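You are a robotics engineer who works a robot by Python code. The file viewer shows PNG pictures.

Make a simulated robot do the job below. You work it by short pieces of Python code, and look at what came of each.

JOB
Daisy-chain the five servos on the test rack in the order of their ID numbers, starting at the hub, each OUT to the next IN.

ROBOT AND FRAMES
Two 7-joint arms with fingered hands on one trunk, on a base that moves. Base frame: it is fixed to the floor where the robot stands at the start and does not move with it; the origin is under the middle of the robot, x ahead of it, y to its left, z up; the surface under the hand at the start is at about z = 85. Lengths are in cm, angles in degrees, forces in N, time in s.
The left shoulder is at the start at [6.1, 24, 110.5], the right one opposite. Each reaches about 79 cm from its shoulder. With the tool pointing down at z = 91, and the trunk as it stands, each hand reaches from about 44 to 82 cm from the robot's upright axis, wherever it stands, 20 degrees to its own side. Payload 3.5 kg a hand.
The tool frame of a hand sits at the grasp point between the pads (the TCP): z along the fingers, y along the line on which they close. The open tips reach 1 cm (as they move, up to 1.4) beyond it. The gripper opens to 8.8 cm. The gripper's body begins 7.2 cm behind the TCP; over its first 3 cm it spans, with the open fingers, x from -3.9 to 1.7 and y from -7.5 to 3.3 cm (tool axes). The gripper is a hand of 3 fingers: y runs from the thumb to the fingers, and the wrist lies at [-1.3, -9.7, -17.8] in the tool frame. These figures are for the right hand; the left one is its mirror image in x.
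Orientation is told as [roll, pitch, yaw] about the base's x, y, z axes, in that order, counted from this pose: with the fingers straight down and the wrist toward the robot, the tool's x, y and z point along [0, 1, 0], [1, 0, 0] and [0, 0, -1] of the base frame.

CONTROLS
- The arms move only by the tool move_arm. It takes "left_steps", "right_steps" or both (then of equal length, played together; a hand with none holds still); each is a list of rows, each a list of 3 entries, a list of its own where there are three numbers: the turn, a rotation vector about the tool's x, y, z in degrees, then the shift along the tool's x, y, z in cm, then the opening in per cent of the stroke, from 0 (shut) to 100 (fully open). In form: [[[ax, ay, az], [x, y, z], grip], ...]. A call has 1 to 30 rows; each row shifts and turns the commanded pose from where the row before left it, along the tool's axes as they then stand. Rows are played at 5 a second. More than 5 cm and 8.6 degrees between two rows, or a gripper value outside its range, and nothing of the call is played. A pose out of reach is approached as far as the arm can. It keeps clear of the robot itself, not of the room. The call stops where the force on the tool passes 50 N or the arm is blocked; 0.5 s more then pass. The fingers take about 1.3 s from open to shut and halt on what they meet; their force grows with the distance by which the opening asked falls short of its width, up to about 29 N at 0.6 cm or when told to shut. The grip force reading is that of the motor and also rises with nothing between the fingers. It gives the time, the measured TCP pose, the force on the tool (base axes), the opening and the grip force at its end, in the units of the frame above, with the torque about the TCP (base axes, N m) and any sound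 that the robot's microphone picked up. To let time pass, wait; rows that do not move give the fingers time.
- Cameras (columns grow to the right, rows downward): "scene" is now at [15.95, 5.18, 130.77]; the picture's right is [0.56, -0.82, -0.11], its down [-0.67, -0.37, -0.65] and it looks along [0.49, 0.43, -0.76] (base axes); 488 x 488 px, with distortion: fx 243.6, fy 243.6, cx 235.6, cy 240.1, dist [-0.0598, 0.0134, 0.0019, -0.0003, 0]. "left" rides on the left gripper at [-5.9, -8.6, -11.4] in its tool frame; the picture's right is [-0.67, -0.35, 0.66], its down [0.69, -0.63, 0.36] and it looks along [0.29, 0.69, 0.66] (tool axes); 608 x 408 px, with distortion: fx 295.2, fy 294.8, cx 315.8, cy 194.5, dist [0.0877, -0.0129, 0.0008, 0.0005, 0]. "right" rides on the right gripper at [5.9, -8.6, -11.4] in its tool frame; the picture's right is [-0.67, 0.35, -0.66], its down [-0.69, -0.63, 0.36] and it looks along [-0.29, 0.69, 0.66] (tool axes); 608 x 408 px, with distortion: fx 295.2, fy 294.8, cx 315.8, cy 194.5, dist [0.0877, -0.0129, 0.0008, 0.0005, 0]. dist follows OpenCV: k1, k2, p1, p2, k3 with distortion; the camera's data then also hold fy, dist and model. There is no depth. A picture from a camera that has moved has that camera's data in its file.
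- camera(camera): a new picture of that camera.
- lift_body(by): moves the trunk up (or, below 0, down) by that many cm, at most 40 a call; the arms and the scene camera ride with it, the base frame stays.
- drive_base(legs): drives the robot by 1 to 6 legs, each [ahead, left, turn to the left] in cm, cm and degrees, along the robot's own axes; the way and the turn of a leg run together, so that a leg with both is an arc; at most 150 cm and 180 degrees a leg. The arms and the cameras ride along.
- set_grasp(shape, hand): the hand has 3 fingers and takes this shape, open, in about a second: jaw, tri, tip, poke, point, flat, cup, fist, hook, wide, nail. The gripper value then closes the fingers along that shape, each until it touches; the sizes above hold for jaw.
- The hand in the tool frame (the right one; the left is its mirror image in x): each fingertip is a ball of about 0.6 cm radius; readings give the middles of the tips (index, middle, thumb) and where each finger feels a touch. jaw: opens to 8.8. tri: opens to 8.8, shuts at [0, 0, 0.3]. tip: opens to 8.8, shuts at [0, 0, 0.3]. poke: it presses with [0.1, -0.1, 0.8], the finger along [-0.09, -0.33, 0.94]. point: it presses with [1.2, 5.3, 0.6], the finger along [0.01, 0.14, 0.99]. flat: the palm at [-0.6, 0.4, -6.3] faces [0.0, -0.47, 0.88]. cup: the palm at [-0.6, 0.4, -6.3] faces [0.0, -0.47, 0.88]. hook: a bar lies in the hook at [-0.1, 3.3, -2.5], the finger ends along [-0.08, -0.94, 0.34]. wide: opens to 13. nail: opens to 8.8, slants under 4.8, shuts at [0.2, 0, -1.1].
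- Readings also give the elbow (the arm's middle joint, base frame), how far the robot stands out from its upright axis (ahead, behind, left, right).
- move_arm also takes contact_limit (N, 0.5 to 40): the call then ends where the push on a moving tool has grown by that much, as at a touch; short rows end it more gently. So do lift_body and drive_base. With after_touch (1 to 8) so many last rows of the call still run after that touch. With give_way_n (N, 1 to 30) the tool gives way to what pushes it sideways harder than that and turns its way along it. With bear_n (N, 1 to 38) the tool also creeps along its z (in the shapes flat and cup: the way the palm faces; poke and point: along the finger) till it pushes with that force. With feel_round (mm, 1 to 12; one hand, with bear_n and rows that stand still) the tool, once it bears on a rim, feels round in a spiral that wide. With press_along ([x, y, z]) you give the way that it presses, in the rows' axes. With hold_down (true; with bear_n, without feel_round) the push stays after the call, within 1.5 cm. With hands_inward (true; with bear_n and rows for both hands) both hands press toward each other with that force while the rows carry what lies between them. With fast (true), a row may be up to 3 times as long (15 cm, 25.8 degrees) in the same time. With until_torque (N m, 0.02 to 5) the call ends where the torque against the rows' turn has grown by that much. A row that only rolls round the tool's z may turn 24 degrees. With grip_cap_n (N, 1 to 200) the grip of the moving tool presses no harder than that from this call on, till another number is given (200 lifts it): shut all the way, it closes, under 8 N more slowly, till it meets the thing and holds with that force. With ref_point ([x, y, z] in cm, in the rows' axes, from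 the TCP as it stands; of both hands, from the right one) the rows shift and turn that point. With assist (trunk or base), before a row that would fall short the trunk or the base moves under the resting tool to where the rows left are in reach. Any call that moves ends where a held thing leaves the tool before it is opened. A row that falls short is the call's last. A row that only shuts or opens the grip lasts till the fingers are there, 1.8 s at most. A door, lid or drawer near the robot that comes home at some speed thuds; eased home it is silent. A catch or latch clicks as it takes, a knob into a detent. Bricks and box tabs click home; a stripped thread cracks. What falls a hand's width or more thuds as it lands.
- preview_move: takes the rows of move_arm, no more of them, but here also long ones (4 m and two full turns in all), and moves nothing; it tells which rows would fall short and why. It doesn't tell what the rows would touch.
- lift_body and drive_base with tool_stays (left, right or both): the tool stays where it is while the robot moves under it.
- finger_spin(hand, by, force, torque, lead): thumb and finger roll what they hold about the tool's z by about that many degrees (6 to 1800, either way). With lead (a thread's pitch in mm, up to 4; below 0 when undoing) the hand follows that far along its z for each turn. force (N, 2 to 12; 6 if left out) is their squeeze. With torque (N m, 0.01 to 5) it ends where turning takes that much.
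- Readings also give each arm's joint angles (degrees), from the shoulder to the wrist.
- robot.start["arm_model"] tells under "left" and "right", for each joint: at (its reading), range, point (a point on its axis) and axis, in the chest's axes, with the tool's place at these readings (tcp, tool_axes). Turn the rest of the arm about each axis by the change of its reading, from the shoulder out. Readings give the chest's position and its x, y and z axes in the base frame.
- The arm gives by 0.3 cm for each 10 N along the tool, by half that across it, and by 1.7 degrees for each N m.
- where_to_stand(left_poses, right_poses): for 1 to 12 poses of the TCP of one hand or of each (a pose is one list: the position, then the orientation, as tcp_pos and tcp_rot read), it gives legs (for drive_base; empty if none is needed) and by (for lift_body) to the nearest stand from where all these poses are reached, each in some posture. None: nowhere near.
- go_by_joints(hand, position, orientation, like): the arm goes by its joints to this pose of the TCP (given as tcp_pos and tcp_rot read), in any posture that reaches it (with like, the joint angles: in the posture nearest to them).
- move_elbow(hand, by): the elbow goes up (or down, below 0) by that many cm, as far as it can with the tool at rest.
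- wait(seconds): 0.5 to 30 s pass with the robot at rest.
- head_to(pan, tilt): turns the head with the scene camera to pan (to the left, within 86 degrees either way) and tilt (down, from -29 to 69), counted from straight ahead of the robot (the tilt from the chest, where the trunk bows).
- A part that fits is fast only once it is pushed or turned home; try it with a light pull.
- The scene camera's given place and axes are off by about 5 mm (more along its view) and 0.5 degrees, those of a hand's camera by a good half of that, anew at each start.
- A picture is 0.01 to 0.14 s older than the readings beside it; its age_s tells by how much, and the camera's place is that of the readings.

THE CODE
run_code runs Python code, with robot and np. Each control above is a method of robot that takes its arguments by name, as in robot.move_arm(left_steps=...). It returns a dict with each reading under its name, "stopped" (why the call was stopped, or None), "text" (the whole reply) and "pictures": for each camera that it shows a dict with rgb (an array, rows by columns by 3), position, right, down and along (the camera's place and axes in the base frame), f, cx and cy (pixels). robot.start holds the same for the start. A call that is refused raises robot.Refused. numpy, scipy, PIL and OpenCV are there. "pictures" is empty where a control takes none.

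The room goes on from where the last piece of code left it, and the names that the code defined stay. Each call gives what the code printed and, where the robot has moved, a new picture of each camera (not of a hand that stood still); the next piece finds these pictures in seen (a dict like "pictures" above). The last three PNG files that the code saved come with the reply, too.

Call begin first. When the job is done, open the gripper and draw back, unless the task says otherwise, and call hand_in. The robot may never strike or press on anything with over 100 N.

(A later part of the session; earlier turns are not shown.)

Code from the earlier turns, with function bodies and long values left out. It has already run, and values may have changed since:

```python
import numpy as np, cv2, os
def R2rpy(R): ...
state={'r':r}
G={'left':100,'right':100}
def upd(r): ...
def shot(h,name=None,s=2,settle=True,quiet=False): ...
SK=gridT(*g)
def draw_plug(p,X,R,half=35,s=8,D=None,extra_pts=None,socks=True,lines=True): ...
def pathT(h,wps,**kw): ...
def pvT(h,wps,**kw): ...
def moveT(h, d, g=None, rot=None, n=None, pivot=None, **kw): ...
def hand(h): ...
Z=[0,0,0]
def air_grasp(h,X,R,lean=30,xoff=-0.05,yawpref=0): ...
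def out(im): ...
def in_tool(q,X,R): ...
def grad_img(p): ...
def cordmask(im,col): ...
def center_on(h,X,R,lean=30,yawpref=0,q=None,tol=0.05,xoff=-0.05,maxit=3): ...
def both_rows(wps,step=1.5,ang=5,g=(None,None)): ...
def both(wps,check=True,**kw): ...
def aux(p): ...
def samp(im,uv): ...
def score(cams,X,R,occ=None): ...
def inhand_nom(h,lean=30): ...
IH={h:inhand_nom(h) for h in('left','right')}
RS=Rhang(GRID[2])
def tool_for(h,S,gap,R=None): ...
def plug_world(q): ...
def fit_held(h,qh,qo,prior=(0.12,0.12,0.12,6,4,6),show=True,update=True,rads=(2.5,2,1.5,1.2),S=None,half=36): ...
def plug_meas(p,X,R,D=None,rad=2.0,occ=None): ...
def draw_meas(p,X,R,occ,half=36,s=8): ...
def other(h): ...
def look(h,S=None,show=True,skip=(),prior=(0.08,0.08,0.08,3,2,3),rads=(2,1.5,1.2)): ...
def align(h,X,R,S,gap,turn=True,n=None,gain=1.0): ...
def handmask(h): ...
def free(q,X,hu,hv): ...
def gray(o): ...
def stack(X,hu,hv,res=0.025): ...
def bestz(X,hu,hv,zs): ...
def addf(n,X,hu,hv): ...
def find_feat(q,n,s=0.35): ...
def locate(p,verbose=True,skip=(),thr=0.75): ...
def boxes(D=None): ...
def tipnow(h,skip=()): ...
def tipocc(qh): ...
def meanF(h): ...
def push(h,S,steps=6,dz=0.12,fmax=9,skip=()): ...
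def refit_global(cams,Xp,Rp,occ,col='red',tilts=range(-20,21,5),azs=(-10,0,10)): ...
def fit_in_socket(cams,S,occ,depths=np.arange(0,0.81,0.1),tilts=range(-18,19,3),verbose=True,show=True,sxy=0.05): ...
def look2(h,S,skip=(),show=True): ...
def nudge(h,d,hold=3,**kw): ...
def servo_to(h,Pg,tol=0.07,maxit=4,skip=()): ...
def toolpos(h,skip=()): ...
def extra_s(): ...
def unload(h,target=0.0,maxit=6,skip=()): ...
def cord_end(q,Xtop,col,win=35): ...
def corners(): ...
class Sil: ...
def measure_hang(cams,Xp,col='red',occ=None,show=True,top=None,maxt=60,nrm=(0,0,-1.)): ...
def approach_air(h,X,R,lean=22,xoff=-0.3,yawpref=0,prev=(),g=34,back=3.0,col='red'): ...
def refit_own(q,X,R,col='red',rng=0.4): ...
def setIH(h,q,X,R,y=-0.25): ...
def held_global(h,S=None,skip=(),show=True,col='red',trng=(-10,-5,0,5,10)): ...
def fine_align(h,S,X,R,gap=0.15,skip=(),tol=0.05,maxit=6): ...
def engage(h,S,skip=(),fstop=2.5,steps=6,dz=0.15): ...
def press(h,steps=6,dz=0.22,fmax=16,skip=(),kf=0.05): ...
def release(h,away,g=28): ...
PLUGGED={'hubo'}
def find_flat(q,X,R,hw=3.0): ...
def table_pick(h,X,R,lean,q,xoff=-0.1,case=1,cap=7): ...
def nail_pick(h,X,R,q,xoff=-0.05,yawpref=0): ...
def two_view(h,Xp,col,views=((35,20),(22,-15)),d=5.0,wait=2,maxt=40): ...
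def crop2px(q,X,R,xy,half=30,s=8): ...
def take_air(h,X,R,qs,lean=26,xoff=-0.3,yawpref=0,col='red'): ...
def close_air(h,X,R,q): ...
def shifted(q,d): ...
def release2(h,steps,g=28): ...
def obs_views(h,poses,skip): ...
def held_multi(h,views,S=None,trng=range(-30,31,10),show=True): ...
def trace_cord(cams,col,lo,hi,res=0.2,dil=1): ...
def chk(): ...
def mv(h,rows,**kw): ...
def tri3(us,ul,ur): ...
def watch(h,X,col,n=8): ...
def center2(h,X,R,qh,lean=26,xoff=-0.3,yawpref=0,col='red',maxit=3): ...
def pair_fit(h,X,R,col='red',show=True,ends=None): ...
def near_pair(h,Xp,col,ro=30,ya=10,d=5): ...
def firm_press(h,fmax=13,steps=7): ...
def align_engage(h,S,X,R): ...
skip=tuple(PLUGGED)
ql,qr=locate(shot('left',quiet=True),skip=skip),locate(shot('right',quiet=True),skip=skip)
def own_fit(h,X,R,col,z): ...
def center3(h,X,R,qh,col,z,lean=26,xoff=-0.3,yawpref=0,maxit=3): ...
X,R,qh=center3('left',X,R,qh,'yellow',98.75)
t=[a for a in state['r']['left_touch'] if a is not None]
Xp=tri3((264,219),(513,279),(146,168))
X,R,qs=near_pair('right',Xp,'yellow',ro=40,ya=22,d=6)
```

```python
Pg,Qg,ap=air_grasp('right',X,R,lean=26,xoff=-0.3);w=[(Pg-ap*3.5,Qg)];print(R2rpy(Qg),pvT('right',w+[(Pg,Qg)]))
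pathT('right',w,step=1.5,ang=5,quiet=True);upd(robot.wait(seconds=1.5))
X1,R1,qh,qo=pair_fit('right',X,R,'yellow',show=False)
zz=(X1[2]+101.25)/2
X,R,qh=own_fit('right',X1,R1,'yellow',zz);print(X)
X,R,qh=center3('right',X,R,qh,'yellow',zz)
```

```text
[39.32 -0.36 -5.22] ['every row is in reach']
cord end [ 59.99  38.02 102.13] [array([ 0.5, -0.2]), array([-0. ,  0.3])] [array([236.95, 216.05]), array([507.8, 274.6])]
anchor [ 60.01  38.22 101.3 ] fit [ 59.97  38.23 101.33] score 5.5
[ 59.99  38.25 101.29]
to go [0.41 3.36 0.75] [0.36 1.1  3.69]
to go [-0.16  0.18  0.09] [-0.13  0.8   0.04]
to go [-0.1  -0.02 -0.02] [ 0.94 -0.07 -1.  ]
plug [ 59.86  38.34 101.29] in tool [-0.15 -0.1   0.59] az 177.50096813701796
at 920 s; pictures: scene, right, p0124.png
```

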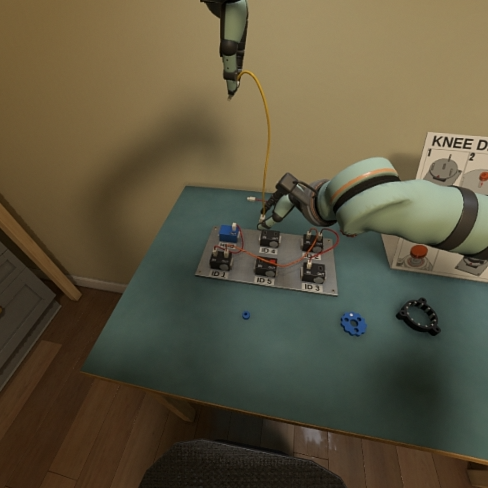

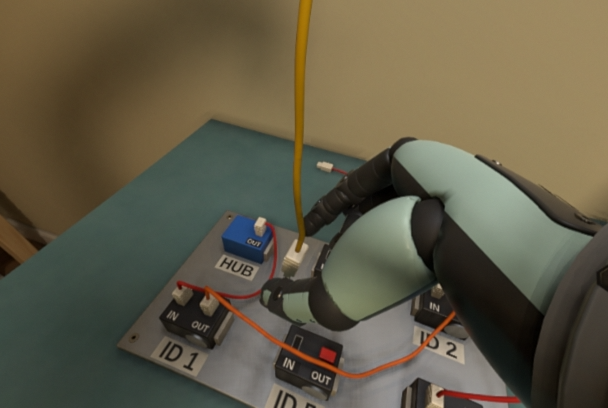

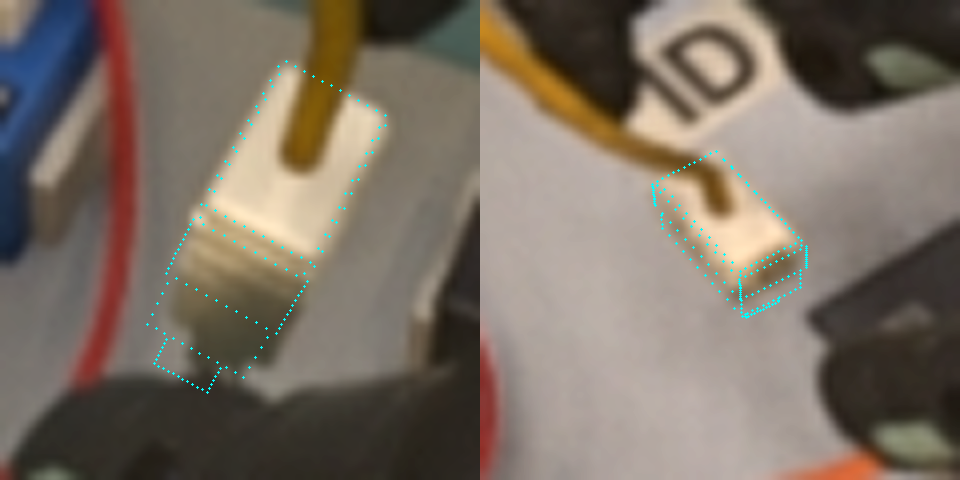

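```python
a=shot('right',quiet=True);b=shot('left',settle=False,quiet=True);qs=[locate(a,False,skip=skip),locate(b,False,skip=skip)]
X,R=measure_hang(qs,X,col='yellow',maxt=24,occ=tipocc(qs[0]));print(in_tool(qs[0],X,R))
```

```text
cord end [ 59.99  38.13 102.06] [array([ 0.2, -0. ]), array([-0. ,  0.1])]
scores [10.57 10.4  10.18  9.84  9.73  9.41]
plug [ 60.03  38.31 101.21] nose [-0.    0.18 -0.98] wide [ 1.   -0.04 -0.01] n [32, 25] medres 0.16 sd [0.03 0.02 0.06 0.75 0.64 1.99] 
az -2.1 tilt 10.4 sil [0.3, 0.43]
(array([-0.23,  0.07,  0.63]), array([[-0.49, -0.01, -0.87],
       [ 0.  ,  1.  , -0.01],
       [ 0.87, -0.01, -0.49]]))
at 920 s; pictures: scene, p0125.png
```

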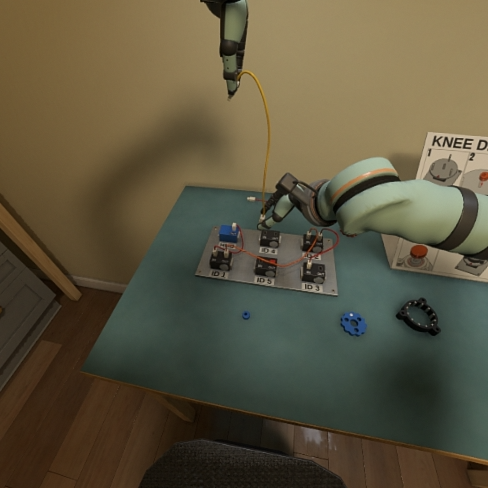

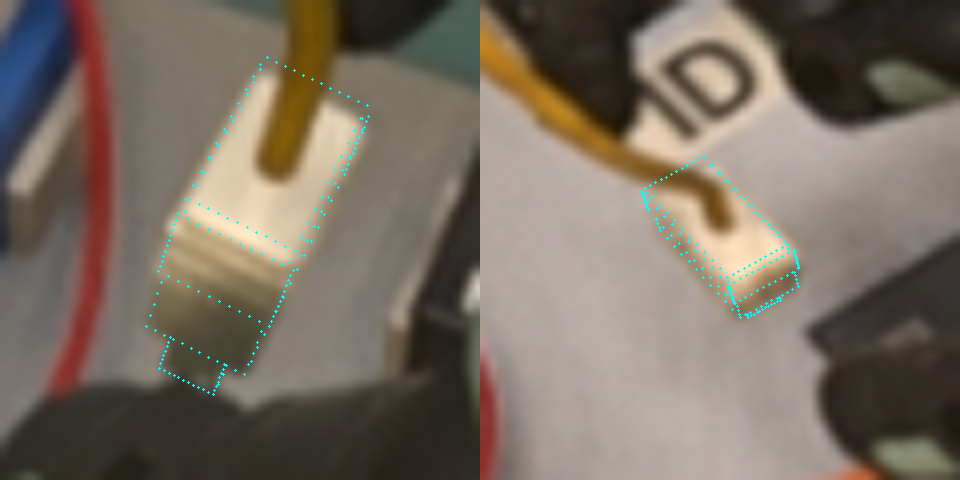

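```python
q=close_air('right',X,R,qs[0]);print(IH)
gp=trace_cord([ql,qr],'red',(57,17,88),(72,29,98),res=0.2,dil=0)
for u in np.arange(59,71,1.0):
    s_=gp[abs(gp[:,0]-u)<0.15]
    if len(s_): print(u,s_.min(0)[1:],s_.max(0)[1:],len(s_))
```

```text
right T [ 59.94  38.04 101.86] rpy [39.8  0.7 -1.5] F [-0.33 -0.84  0.1 ] M [0.   0.   0.02] op 0.89 gf 7.0 tips [[0.12, 1.08, 0.27], [0.01, -1.05, 0.3]] stop None ['left_mean force: [0.01, -0.07, -0.06]', 'left_touch: [[0.0, 0.67, 0.3], -, [-0.03, -0.48, 0.17]]', 'right_mean force: [0.1, 0.0, -0.05]', 'right_touch: [[0.09, 0.61, 0.31], -, [0.07, -0.58, 0.15]]']
touch gap 1.19 y 0.015000000000000013
{'left': (array([0.08, 0.1 , 0.58]), array([[ 0.42,  0.01, -0.91],
       [-0.05,  1.  , -0.01],
       [ 0.91,  0.05,  0.42]])), 'right': (array([-0.23,  0.02,  0.63]), array([[-0.49, -0.01, -0.87],
       [ 0.  ,  1.  , -0.01],
       [ 0.87, -0.01, -0.49]]))}
60.0 [24.6 91.2] [27.6 95. ] 34
61.0 [23.  93.8] [23.6 95.6] 12
62.0 [22.6 95.2] [23.2 96.4] 5
63.0 [22.8 95.8] [22.8 96. ] 2
64.0 [22.8 95.6] [22.8 95.6] 1
65.0 [23. 90.] [27.8 97.6] 6
66.0 [23.4 88. ] [27.2 94.8] 12
67.0 [23.8 88.2] [26.6 94. ] 14
68.0 [24.2 89.2] [26.  93.4] 16
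69.0 [24.6 91. ] [25.6 91.8] 5
70.0 [25. 90.] [25. 90.] 1
at 923 s; pictures: scene, right, p0126.png
```

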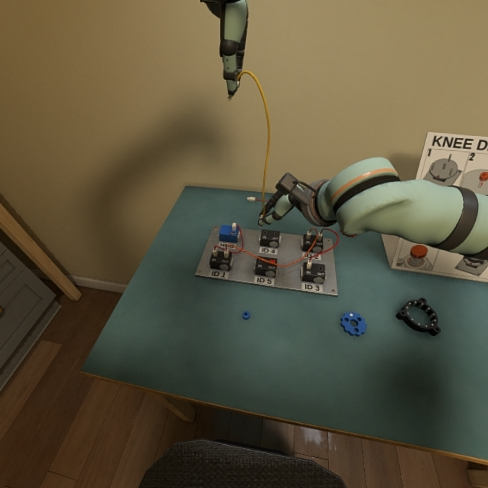

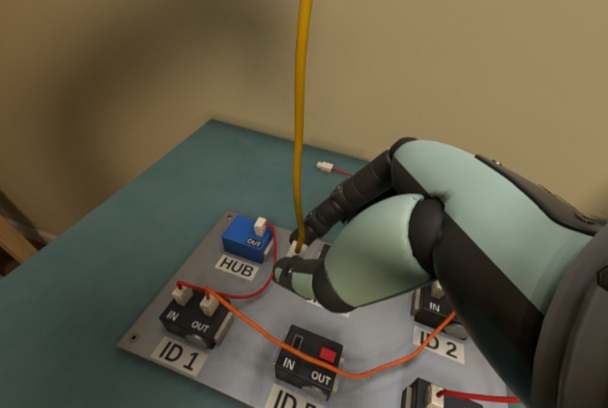

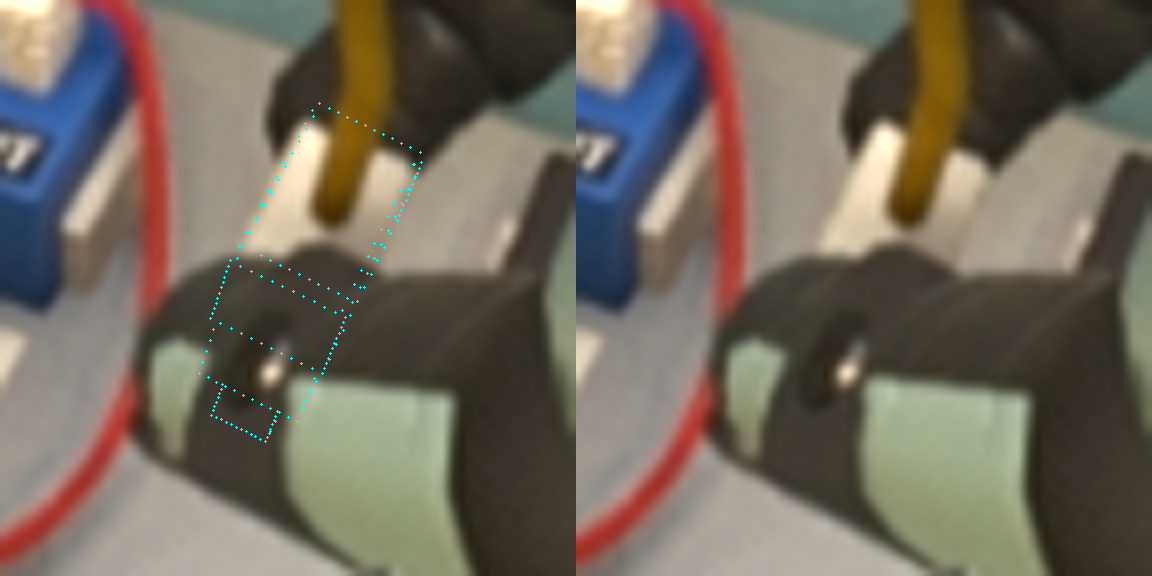

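```python
IH['right'][0][1]=-0.03
S=SK['s3o'].copy();Pr,Qr=tool_for('right',S,0.7);print(Pr,R2rpy(Qr))
WS=[(((59.5,38,119),(-8,0,-3)),((59,28,102),(33,0,0))),
    (((58.5,34,110),(-18,0,-8)),((59.5,18.5,101),Qr)),
    (((58,32.5,102),(-26,0,-12)),(Pr+[0,-6.3,3],Qr)),
    ((S+[-2.5,7.5,7],(-30,0,-15)),(Pr+[0,-6,0],Qr))]
r=both(WS,step=1.2,ang=4)
```

```text
[60.17 24.75 91.59] [29.32  0.08 -0.37]
left [57.73 32.54 95.97] [-29.7   0.  -14.8] op 1.05 gf 7.5 elbow [ 42.87  72.33 108.1 ] [[0.0, 0.66, 0.28], None, [-0.04, -0.51, 0.13]]
right [60.37 18.68 91.54] [29.1  0.3 -0.2] op 0.93 gf 7.3 elbow [ 33.4  -13.82 110.35] [[0.11, 0.63, 0.27], None, [0.1, -0.53, 0.23]]
at 930 s; pictures: scene, right, left
```

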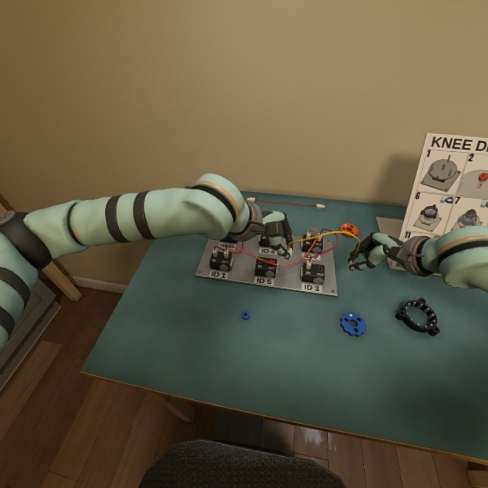

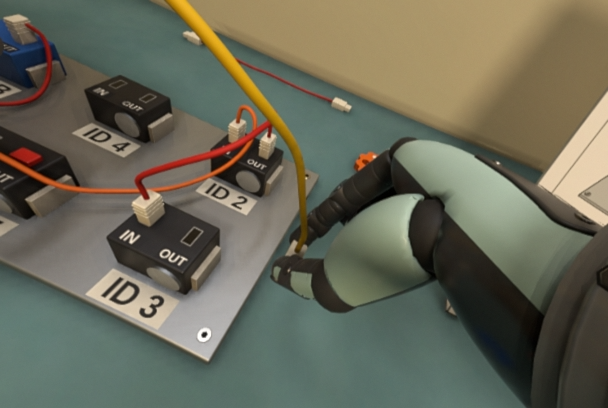

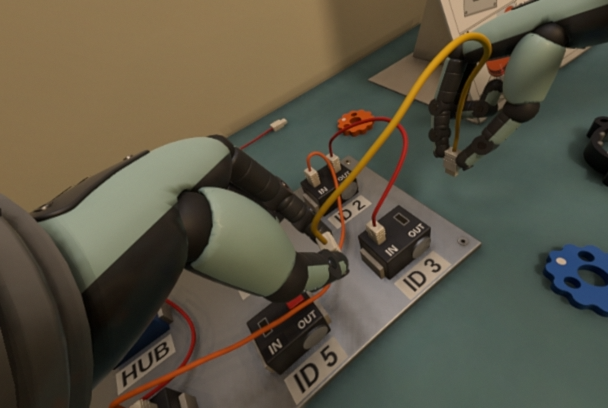

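```python
views=obs_views('right',[(None,None)],skip)
X,R,qh=held_multi('right',views,S,trng=range(-10,11,5))
align('right',X,R,S+[-0.6,-2.8,0],0.6,gain=0.7)
X,R,qh,qo=look('right',S,skip=skip,prior=(0.05,0.05,0.05,3,3,3));hand('right')
```

```text
nobs 12 11 hand [60.31 18.75 91.59]
5.46 [-0.23 -0.08  0.73] lean 28.7 nose y -0.6 wide [-0.01  1.    0.01]
5.45 [-0.23 -0.07  0.73] lean 28.9 nose y -0.7 wide [-0.01  1.    0.01]
5.45 [-0.23 -0.08  0.73] lean 28.8 nose y -0.6 wide [-0.01  1.    0.  ]
5.43 [-0.23 -0.08  0.73] lean 28.9 nose y -0.3 wide [-0.01  1.    0.  ]
tip - socket [ 0.07 -5.95  0.62] turn needed [-0.38 -0.95 -0.17]
sockets seen 12 16
plug [59.51 22.06 90.73] nose [ 0.    0.01 -1.  ] wide [1.   0.01 0.  ] n [46, 9] medres 0.10 sd [0.02 0.02 0.03 0.68 1.01 1.55] 
in hand [-0.25 -0.07  0.74] lean 28.1 nose y 0.0
tip - socket [-0.63 -2.79  0.5 ] turn needed [-0.73  0.14 -1.25]
right T [59.59 21.9  91.47] rpy [28.9 -0.1 -0.3] F [-0.89 -0.08  0.3 ] M [-0.02  0.01  0.01] op 0.93 gf 7.1 tips [[0.12, 1.08, 0.27], [0.1, -0.96, 0.18]] stop None ['left_mean force: [-0.17, 0.18, 0.04]', 'left_touch: [[0.1, 0.72, 0.29], -, [0.07, -0.51, 0.23]]', 'right_mean force: [-0.21, 0.05, -0.39]', 'right_touch: [[0.09, 0.58, 0.23], -, [0.03, -0.59, 0.21]]']
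at 933 s; pictures: scene, right, p0127.png, p0128.png
```

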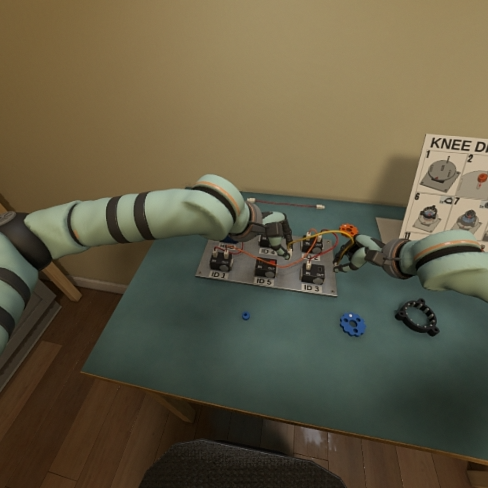

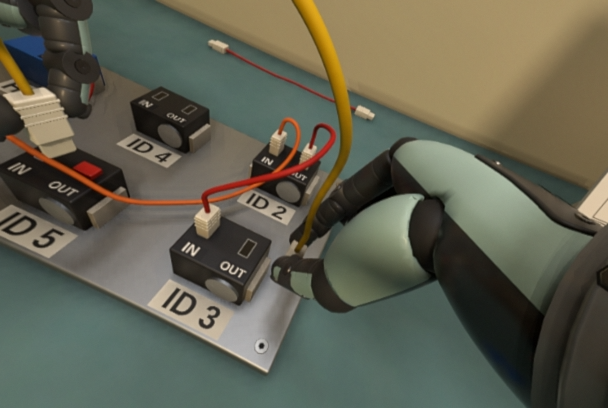

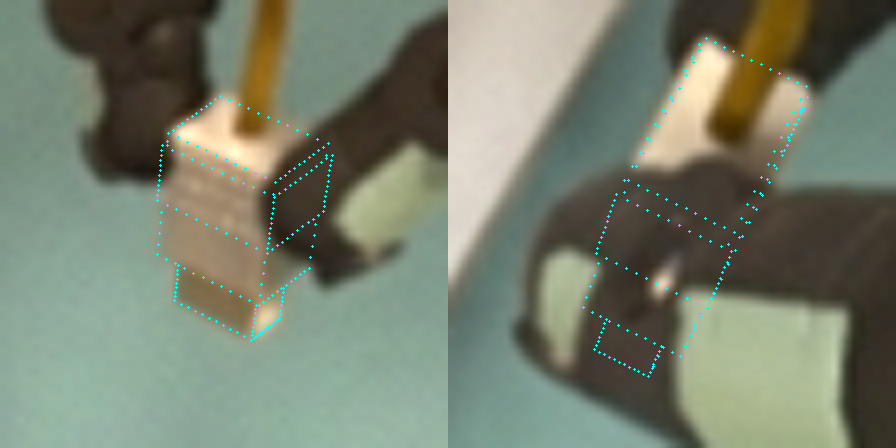

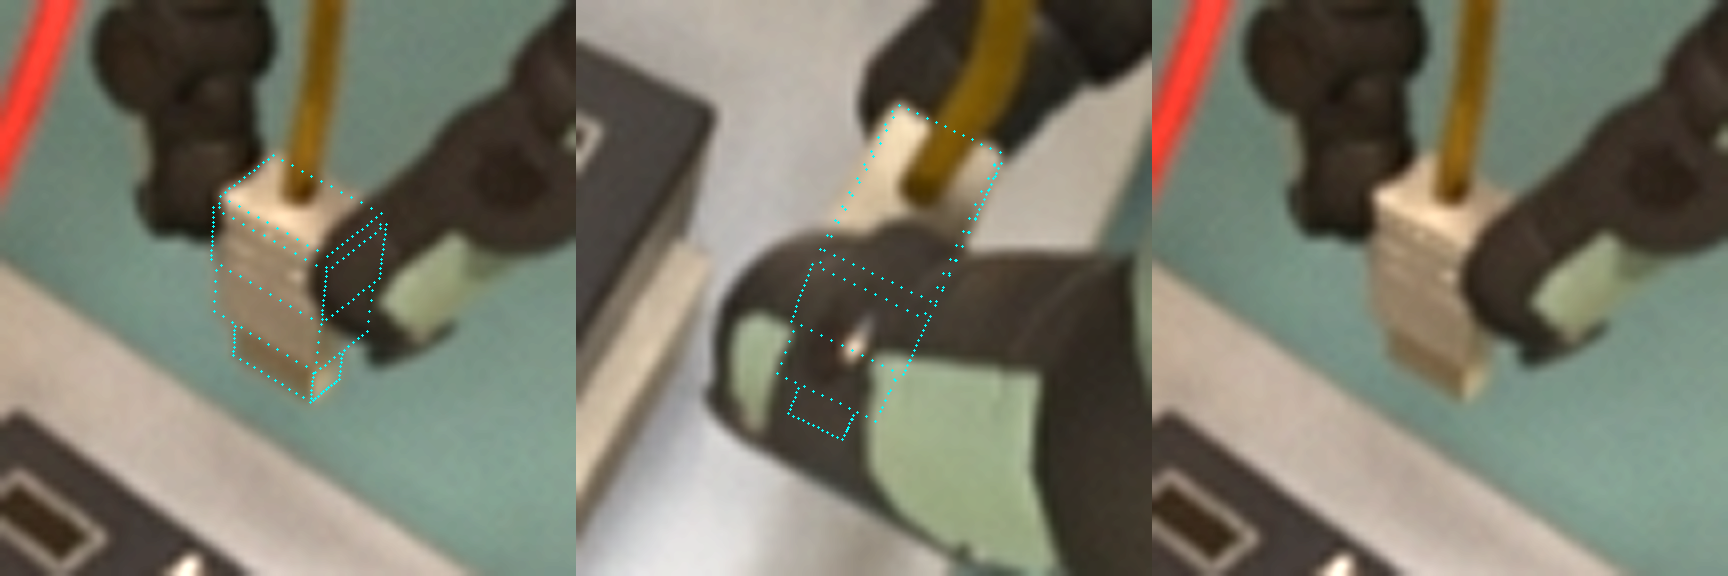

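```python
moveT('left',[0,1.5,0],n=2)
r=moveT('right',[0,2.7,0],n=6);print([l for l in r['text'].split('\n') if 'heard' in l],r['right_force'])
t,q=tipnow('right',skip);r=moveT('right',S+[0,0,0.45]-t,n=3);print([l for l in r['text'].split('\n') if 'heard' in l])
X,R,qh,qo=look('right',S,skip=skip,prior=(0.05,0.05,0.05,3,3,3));hand('right')
```

```text
[] [-0.3, -0.5, -0.8]
[]
sockets seen 10 14
plug [60.   24.8  90.74] nose [-0.01  0.03 -1.  ] wide [ 1.   -0.01 -0.01] n [49, 7] medres 0.10 sd [0.02 0.02 0.03 0.61 0.89 1.17] 
in hand [-0.25 -0.08  0.75] lean 26.9 nose y -0.5
tip - socket [-0.15 -0.02  0.51] turn needed [-1.85 -0.33 -0.52]
right T [60.11 24.52 91.4 ] rpy [28.7 -0.1 -0.2] F [-0.03 -0.63 -0.3 ] M [ 0.01 -0.02 -0.04] op 0.93 gf 6.9 tips [[0.12, 1.08, 0.27], [0.1, -0.96, 0.18]] stop None ['left_mean force: [-0.2, 0.3, 0.11]', 'left_touch: [[0.01, 0.7, 0.28], -, [0.01, -0.5, 0.27]]', 'right_mean force: [-0.02, 0.11, 0.0]', 'right_touch: [[0.07, 0.63, 0.33], -, [0.11, -0.7, 0.23]]']
at 937 s; pictures: scene, right, left, p0129.png
```

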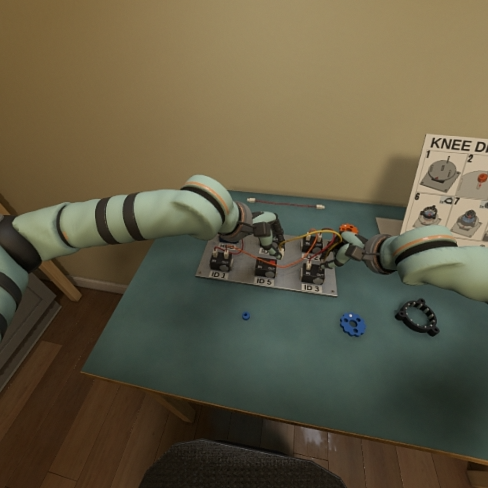

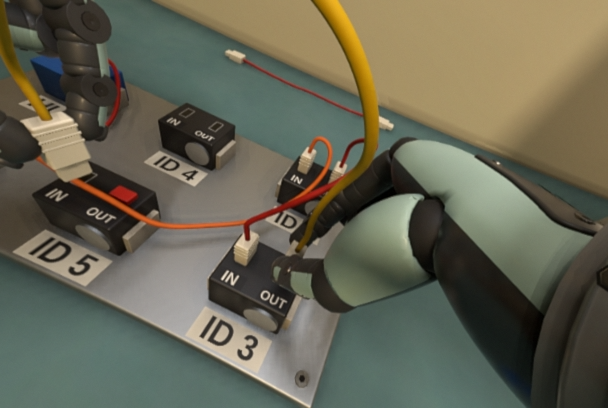

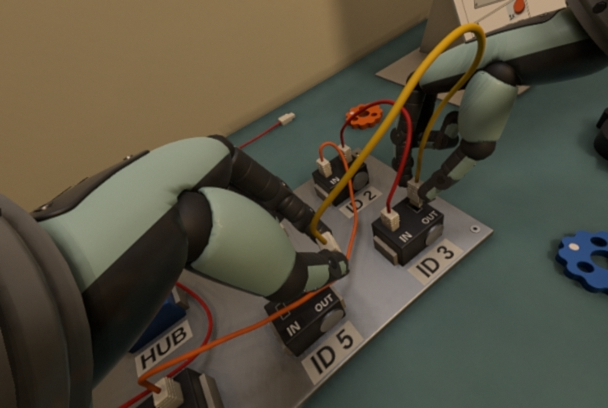

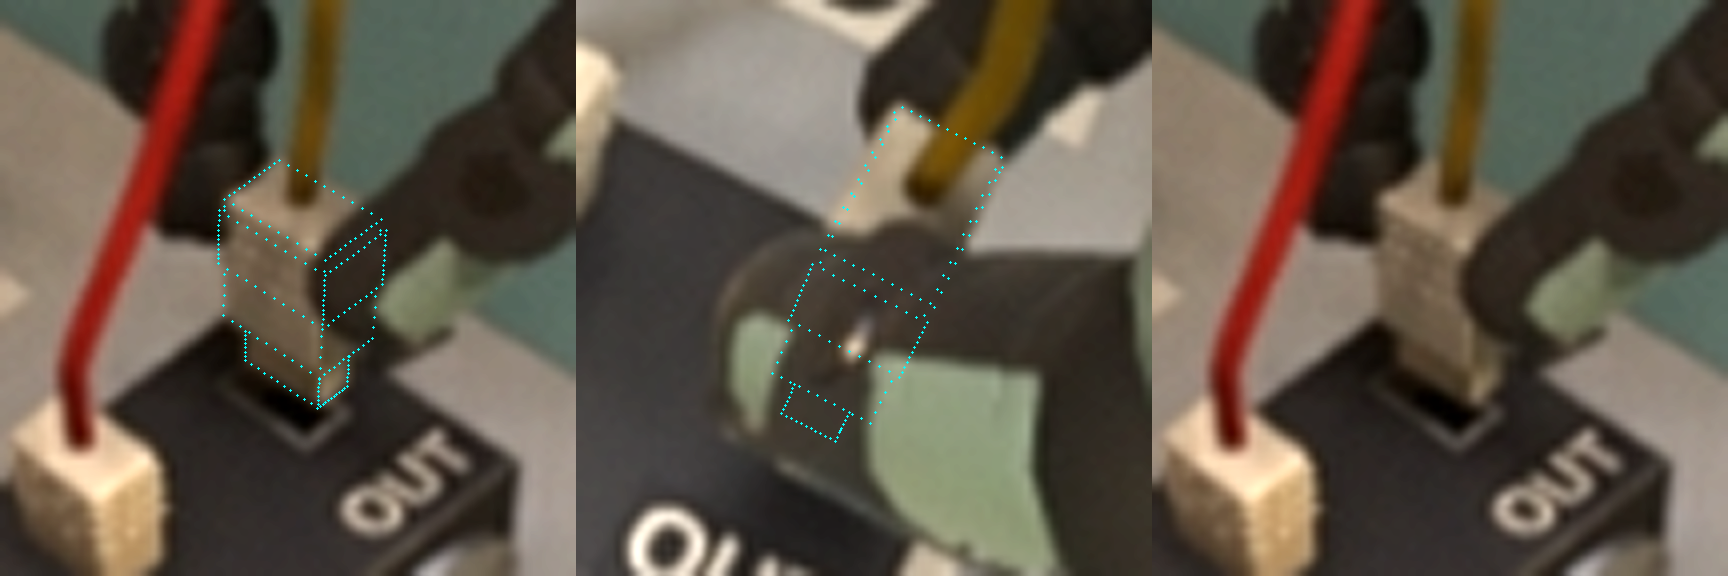

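```python
X,R=align_engage('right',S,X,R)
```

```text
sockets seen 10 14
plug [60.11 24.85 90.57] nose [ 0.01  0.02 -1.  ] wide [ 1.   -0.02  0.01] n [43, 6] medres 0.14 sd [0.02 0.01 0.03 0.66 0.87 1.27] 
in hand [-0.25 -0.09  0.76] lean 26.4 nose y -0.3
tip - socket [-0.01  0.02  0.34] turn needed [-1.19  0.47  0.03]
nudge [ 0.   -0.   -0.15] F [-0.02  0.12 -0.12] gf 7.3 op 0.93 touch [[0.1, 0.55, 0.25], None, [0.09, -0.64, 0.19]] []
nudge [ 0.   -0.04 -0.15] F [-0.06  0.09  0.45] gf 7.2 op 0.93 touch [[0.1, 0.61, 0.22], None, [0.05, -0.59, 0.23]] []
nudge [-0.    0.   -0.15] F [0.12 0.08 1.35] gf 7.0 op 0.94 touch [[0.1, 0.63, 0.28], None, [0.04, -0.59, 0.19]] []
nudge [ 0.    0.   -0.15] F [ 0.36 -0.32  2.62] gf 6.8 op 0.95 touch [[0.11, 0.58, 0.36], None, [0.17, -0.59, 0.15]] []
rigid tip [-0.01  0.06 -0.21] [-0.08 -0.16  2.01]
plug [60.13 24.89 90.09] nose [-0.02 -0.01 -1.  ] wide [ 1.   -0.02 -0.02] n [36, 8] medres 0.16 sd [0.03 0.02 0.04 1.13 1.46 1.74] 
in hand [-0.23 -0.07  0.69] lean 28.3 nose y -1.9
tip - socket [-0.04  0.   -0.14] turn needed [ 0.67 -1.15  0.25]
at 946 s; pictures: scene, right, p0130.png
```

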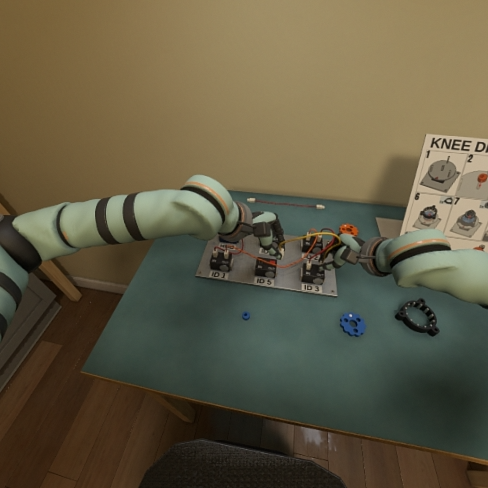

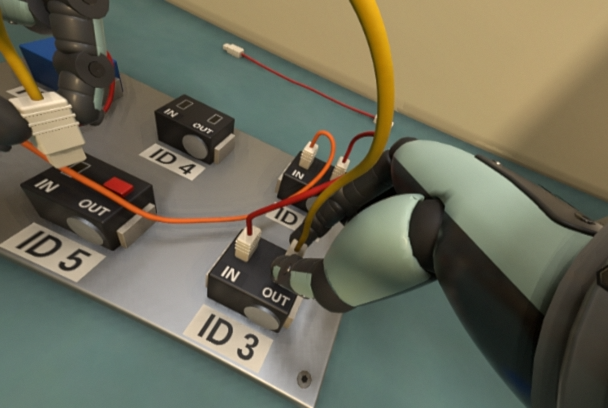

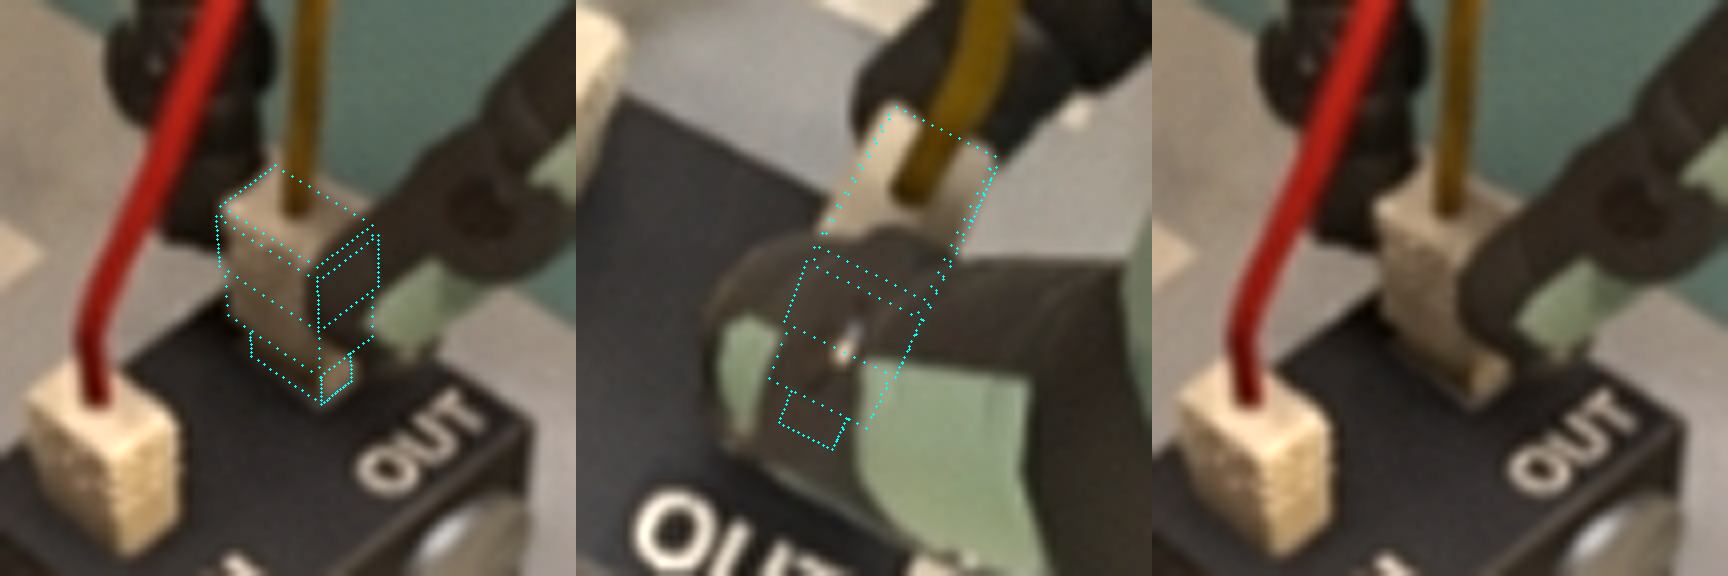

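```python
nudge('right',[0,-0.04,-0.12])
sn=firm_press('right')
qh,qo=locate(shot('right',quiet=True),False,skip=skip),locate(shot('left',quiet=True),False,skip=skip)
Xs=S+[0,0,0.82];out(np.hstack([draw_plug(q,Xs,RS,half=36) for q in(qo,qh)]+[draw_plug(qo,Xs,RS,half=36,lines=False)]))
```

```text
nudge [ 0.   -0.04 -0.12] F [1.02 0.21 3.22] gf 6.7 op 0.96 touch [[-0.01, 0.51, 0.32], None, [0.07, -0.6, 0.19]] []
[0.39 0.22 2.91] 11.7 [[0.06, 0.73, 0.35], None, [0.05, -0.49, 0.21]]
[0.67 0.26 3.15] 15.5 [[0.07, 0.73, 0.23], None, [0.15, -0.5, 0.16]]
nudge [ 0.    0.   -0.22] F [0.4  0.04 6.68] gf 16.4 op 0.88 touch [[0.08, 0.67, 0.35], None, [0.06, -0.43, 0.18]] []
   moved [ 0.04  0.02 -0.09] F [0.36 0.21 6.39] []
nudge [ 0.    0.   -0.22] F [0.12 0.25 7.8 ] gf 16.5 op 0.9 touch [[0.12, 0.76, 0.32], None, [0.16, -0.49, 0.2]] []
   moved [ 0.1   0.01 -0.29] F [-0.    0.03  7.8 ] []
nudge [-0.    0.   -0.22] F [0.21 0.5  6.91] gf 16.0 op 0.9 touch [[0.05, 0.71, 0.29], None, [0.17, -0.5, 0.23]] ['heard: snap']
   moved [ 0.12  0.03 -0.57] F [0.21 0.12 6.74] []
nudge [ 0.    0.   -0.22] F [-0.04  0.17  8.49] gf 15.6 op 0.9 touch [[0.13, 0.66, 0.32], None, [0.16, -0.53, 0.14]] []
   moved [ 0.09  0.02 -0.71] F [-0.15  0.42  8.43] []
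nudge [-0.    0.   -0.22] F [ 1.18 -0.29 11.11] gf 16.0 op 0.9 touch [[0.13, 0.68, 0.22], None, [0.24, -0.46, 0.27]] []
   moved [ 0.04  0.05 -0.84] F [ 1.21 -0.38 11.22] []
snapped True
at 957 s; pictures: scene, right, p0131.png
```

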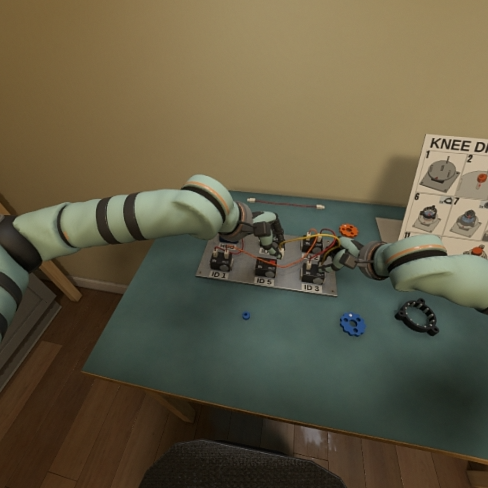

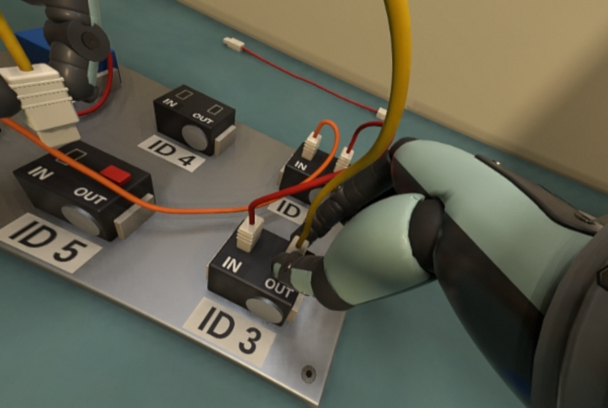

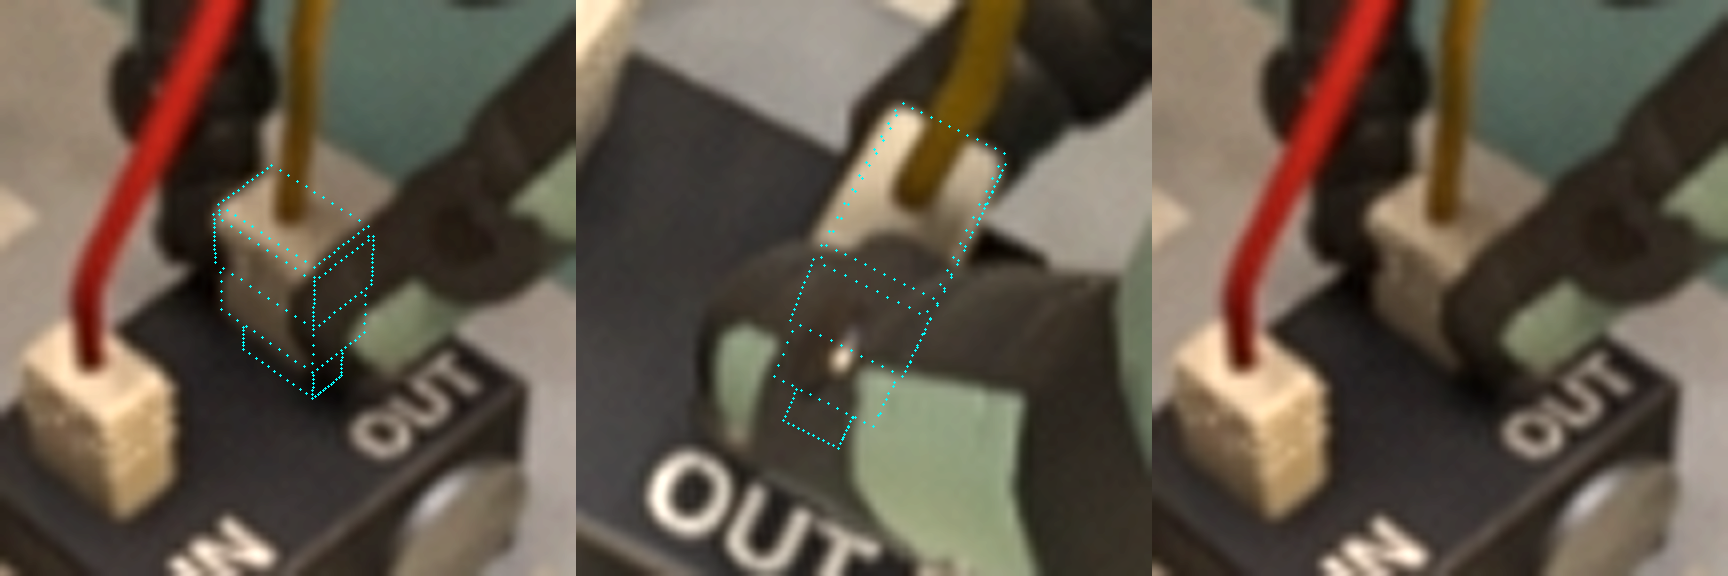

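```python
release2('right',[[0,-2.5,0.8],[0,-2.5,1.2]])
PLUGGED.add('s3o');skip=tuple(PLUGGED)
qh,qo=locate(shot('right',quiet=True),False,skip=skip),locate(shot('left',quiet=True),False,skip=skip)
X,R,x=fit_in_socket([qo,qh],S,tipocc(qh),tilts=range(-6,7,3));print(hand('left'))
```

```text
nudge [ 0.04 -0.01  0.45] F [ 0.42 -0.05  2.12] gf 15.7 op 0.85 touch [[0.04, 0.71, 0.25], None, [0.08, -0.51, 0.16]] []
[]
[-0.4, 0.4, 0.6] [] None
[-0.4, 0.2, 0.4] [] None
right T [60.07 19.54 91.96] rpy [27.7 -0.8 -0.5] F [-0.3   0.33  0.4 ] M [-0.03  0.01  0.03] op 2.42 gf 0.0 tips [[-0.03, 1.72, 0.32], [0.02, -1.88, 0.27]] stop None ['left_touch: [[-0.03, 0.72, 0.3], -, [0.03, -0.5, 0.21]]']
in socket: off [ 0.   -0.02] depth 0.70 tilt u,v,yaw [-1.53 -1.19 -2.64] top [-0.03  0.03  1.63] score 15.7
left T [57.7  34.12 95.74] rpy [-29.8   0.  -14.8] F [ 1.31  0.88 -0.5 ] M [-0.01 -0.01  0.  ] op 1.05 gf 7.2 tips [[0.05, 0.95, 0.29], [0.04, -0.98, 0.22]] stop None ['left_mean force: [-0.4, -0.07, -0.24]', 'left_touch: [[-0.02, 0.76, 0.36], -, [0.07, -0.49, 0.15]]', 'right_mean force: [0.18, 0.18, 0.18]']
None
at 964 s; pictures: scene, right, p0132.png
```

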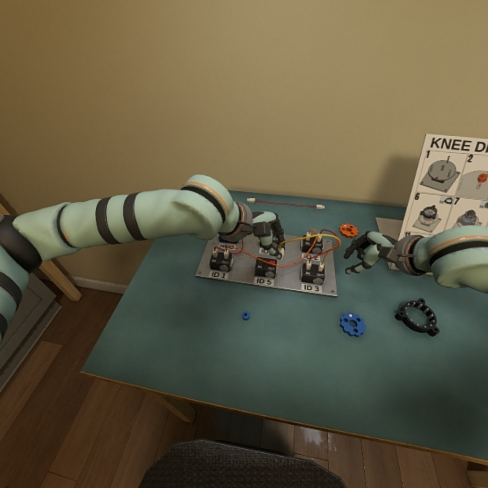

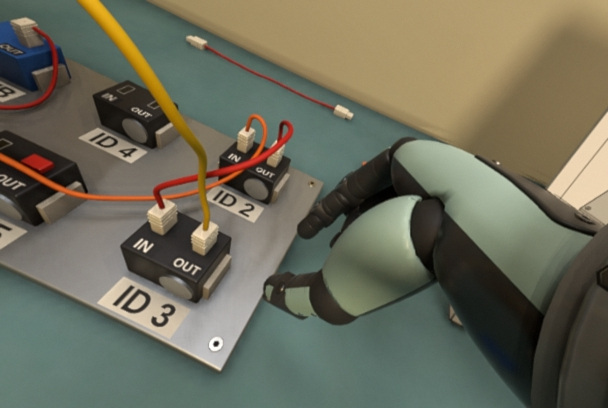

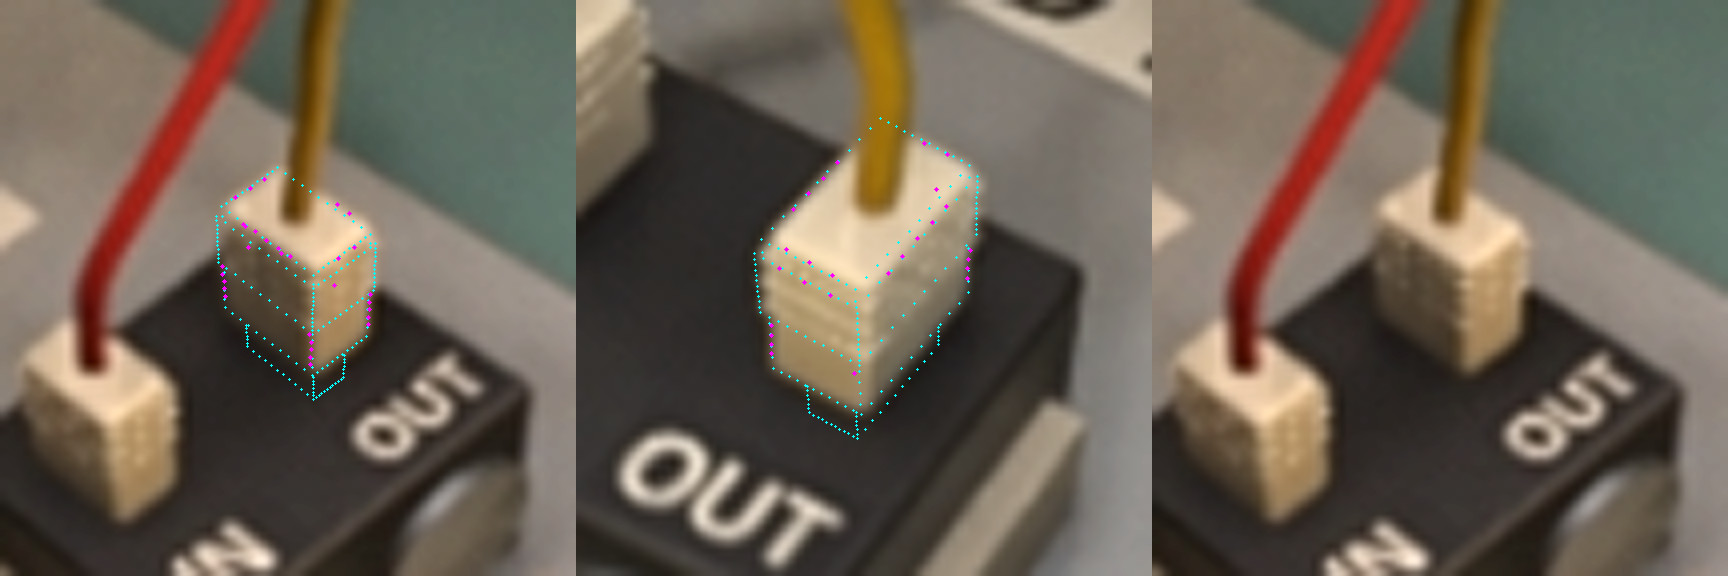

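```python
S=SK['s4i'].copy()
pathT('right',[((61,17.5,98),(28,0,5))],step=1.5,ang=5,quiet=True)
views=obs_views('left',[(None,None)],skip);X,R,qh=held_multi('left',views,S,trng=range(-15,16,5))
Pl,Ql=tool_for('left',S,1.5);print(Pl,R2rpy(Ql))
w=[((63,37,96),(-27,0,-8)),(Pl+[0,0,2],Ql),(Pl,Ql)];print(pvT('left',w))
r=pathT('left',w,step=0.9,ang=3,quiet=True);hand('left');print([l for l in r['text'].split('\n') if 'heard' in l])
```

```text
nobs 11 10 hand [57.72 34.13 95.79]
3.32 [-0.03 -0.03  0.48] lean 20.7 nose y -0.6 wide [-0.    1.    0.01]
3.25 [0.11 0.14 0.63] lean 28.2 nose y 1.1 wide [-0.    1.   -0.02]
3.17 [0.11 0.11 0.63] lean 28.0 nose y -0.7 wide [ 0.03  1.   -0.  ]
3.16 [-0.05  0.16  0.47] lean 19.8 nose y 1.8 wide [ 0.01  1.   -0.04]
tip - socket [-11.8   -4.16   5.19] turn needed [ 8.88 -1.83 14.32]
[69.38 38.01 92.16] [-20.68  -0.58  -0.48]
['every row is in reach']
left T [69.41 38.06 92.07] rpy [-20.6  -0.7  -0.4] F [ 0.31  1.06 -0.9 ] M [-0.03  0.01 -0.01] op 1.05 gf 7.0 tips [[0.05, 0.95, 0.29], [0.04, -0.98, 0.22]] stop None ['left_touch: [[-0.02, 0.71, 0.3], -, [0.0, -0.53, 0.28]]']
[]
at 970 s; pictures: scene, right, left, p0133.png
```

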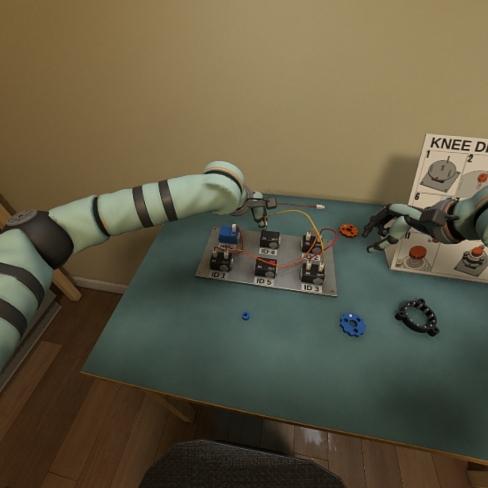

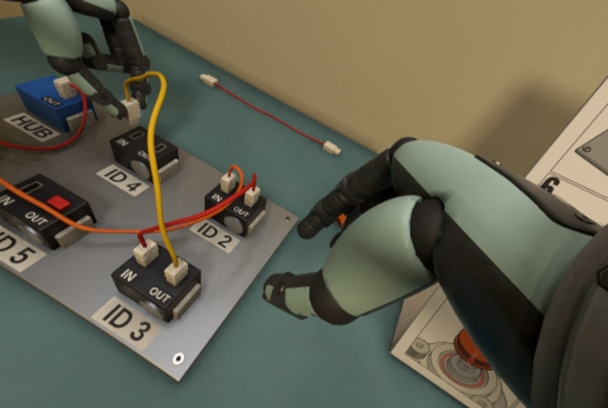

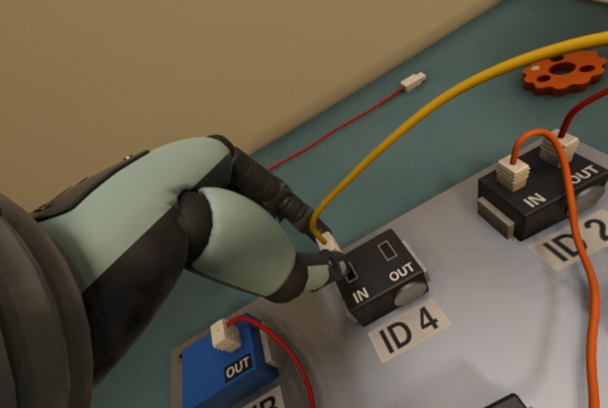

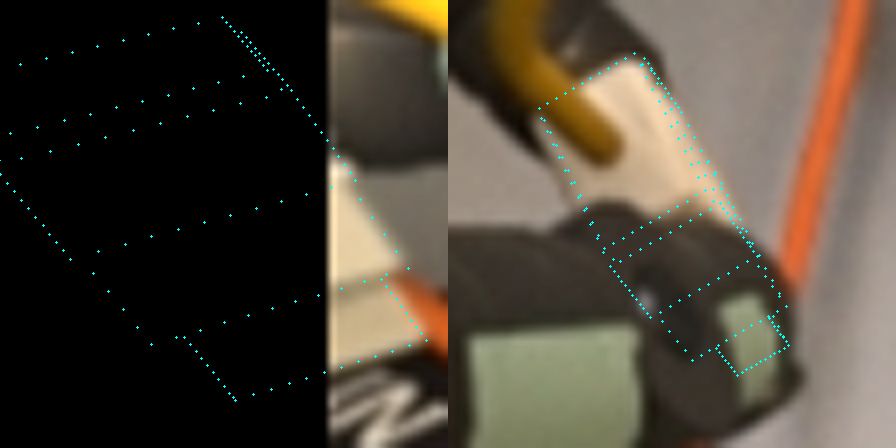

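```python
IH['left']=(np.array([0.08,0.1,0.58]),np.array([[0.42,0.01,-0.907],[-0.02,1,-0.0],[0.907,0.02,0.42]]));u_,_,vt_=np.linalg.svd(IH['left'][1]);IH['left']=(IH['left'][0],u_@vt_)
views=obs_views('left',[(None,None)],skip)
w=[((70,16.5,101),(25,0,15)),((76,22,99),(25,0,25)),((76,28,95),(25,0,30))];t=pvT('right',w);print(t)
if 'every row' in t[0]:
    pathT('right',w,step=2,ang=5,quiet=True);hand('right')
    views+=obs_views('left',[(None,None)],skip)
X,R,qh=held_multi('left',views,S,trng=range(-15,16,5))
```

```text
nobs 14 6 hand [69.39 38.06 92.06]
['every row is in reach']
right T [76.09 28.13 95.17] rpy [25.2  0.1 29.6] F [-0.52  0.31  0.9 ] M [-0.   -0.03 -0.01] op 2.42 gf 0.1 tips [[-0.03, 1.72, 0.32], [0.02, -1.88, 0.27]] stop None ['left_touch: [[-0.02, 0.67, 0.2], -, [-0.05, -0.51, 0.23]]']
nobs 7 6 hand [69.42 38.1  92.  ]
10.73 [0.02 0.   0.49] lean 21.7 nose y -1.1 wide [-0.04  1.    0.04]
10.54 [-0.01 -0.01  0.48] lean 21.7 nose y -0.6 wide [-0.04  1.    0.03]
10.47 [0.04 0.03 0.51] lean 21.6 nose y -2.4 wide [-0.04  1.    0.06]
10.40 [-0.03 -0.02  0.47] lean 21.5 nose y -0.3 wide [-0.03  1.    0.02]
tip - socket [0.07 0.15 1.31] turn needed [-0.96 -0.42  2.32]
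at 974 s; pictures: scene, right, p0134.png
```

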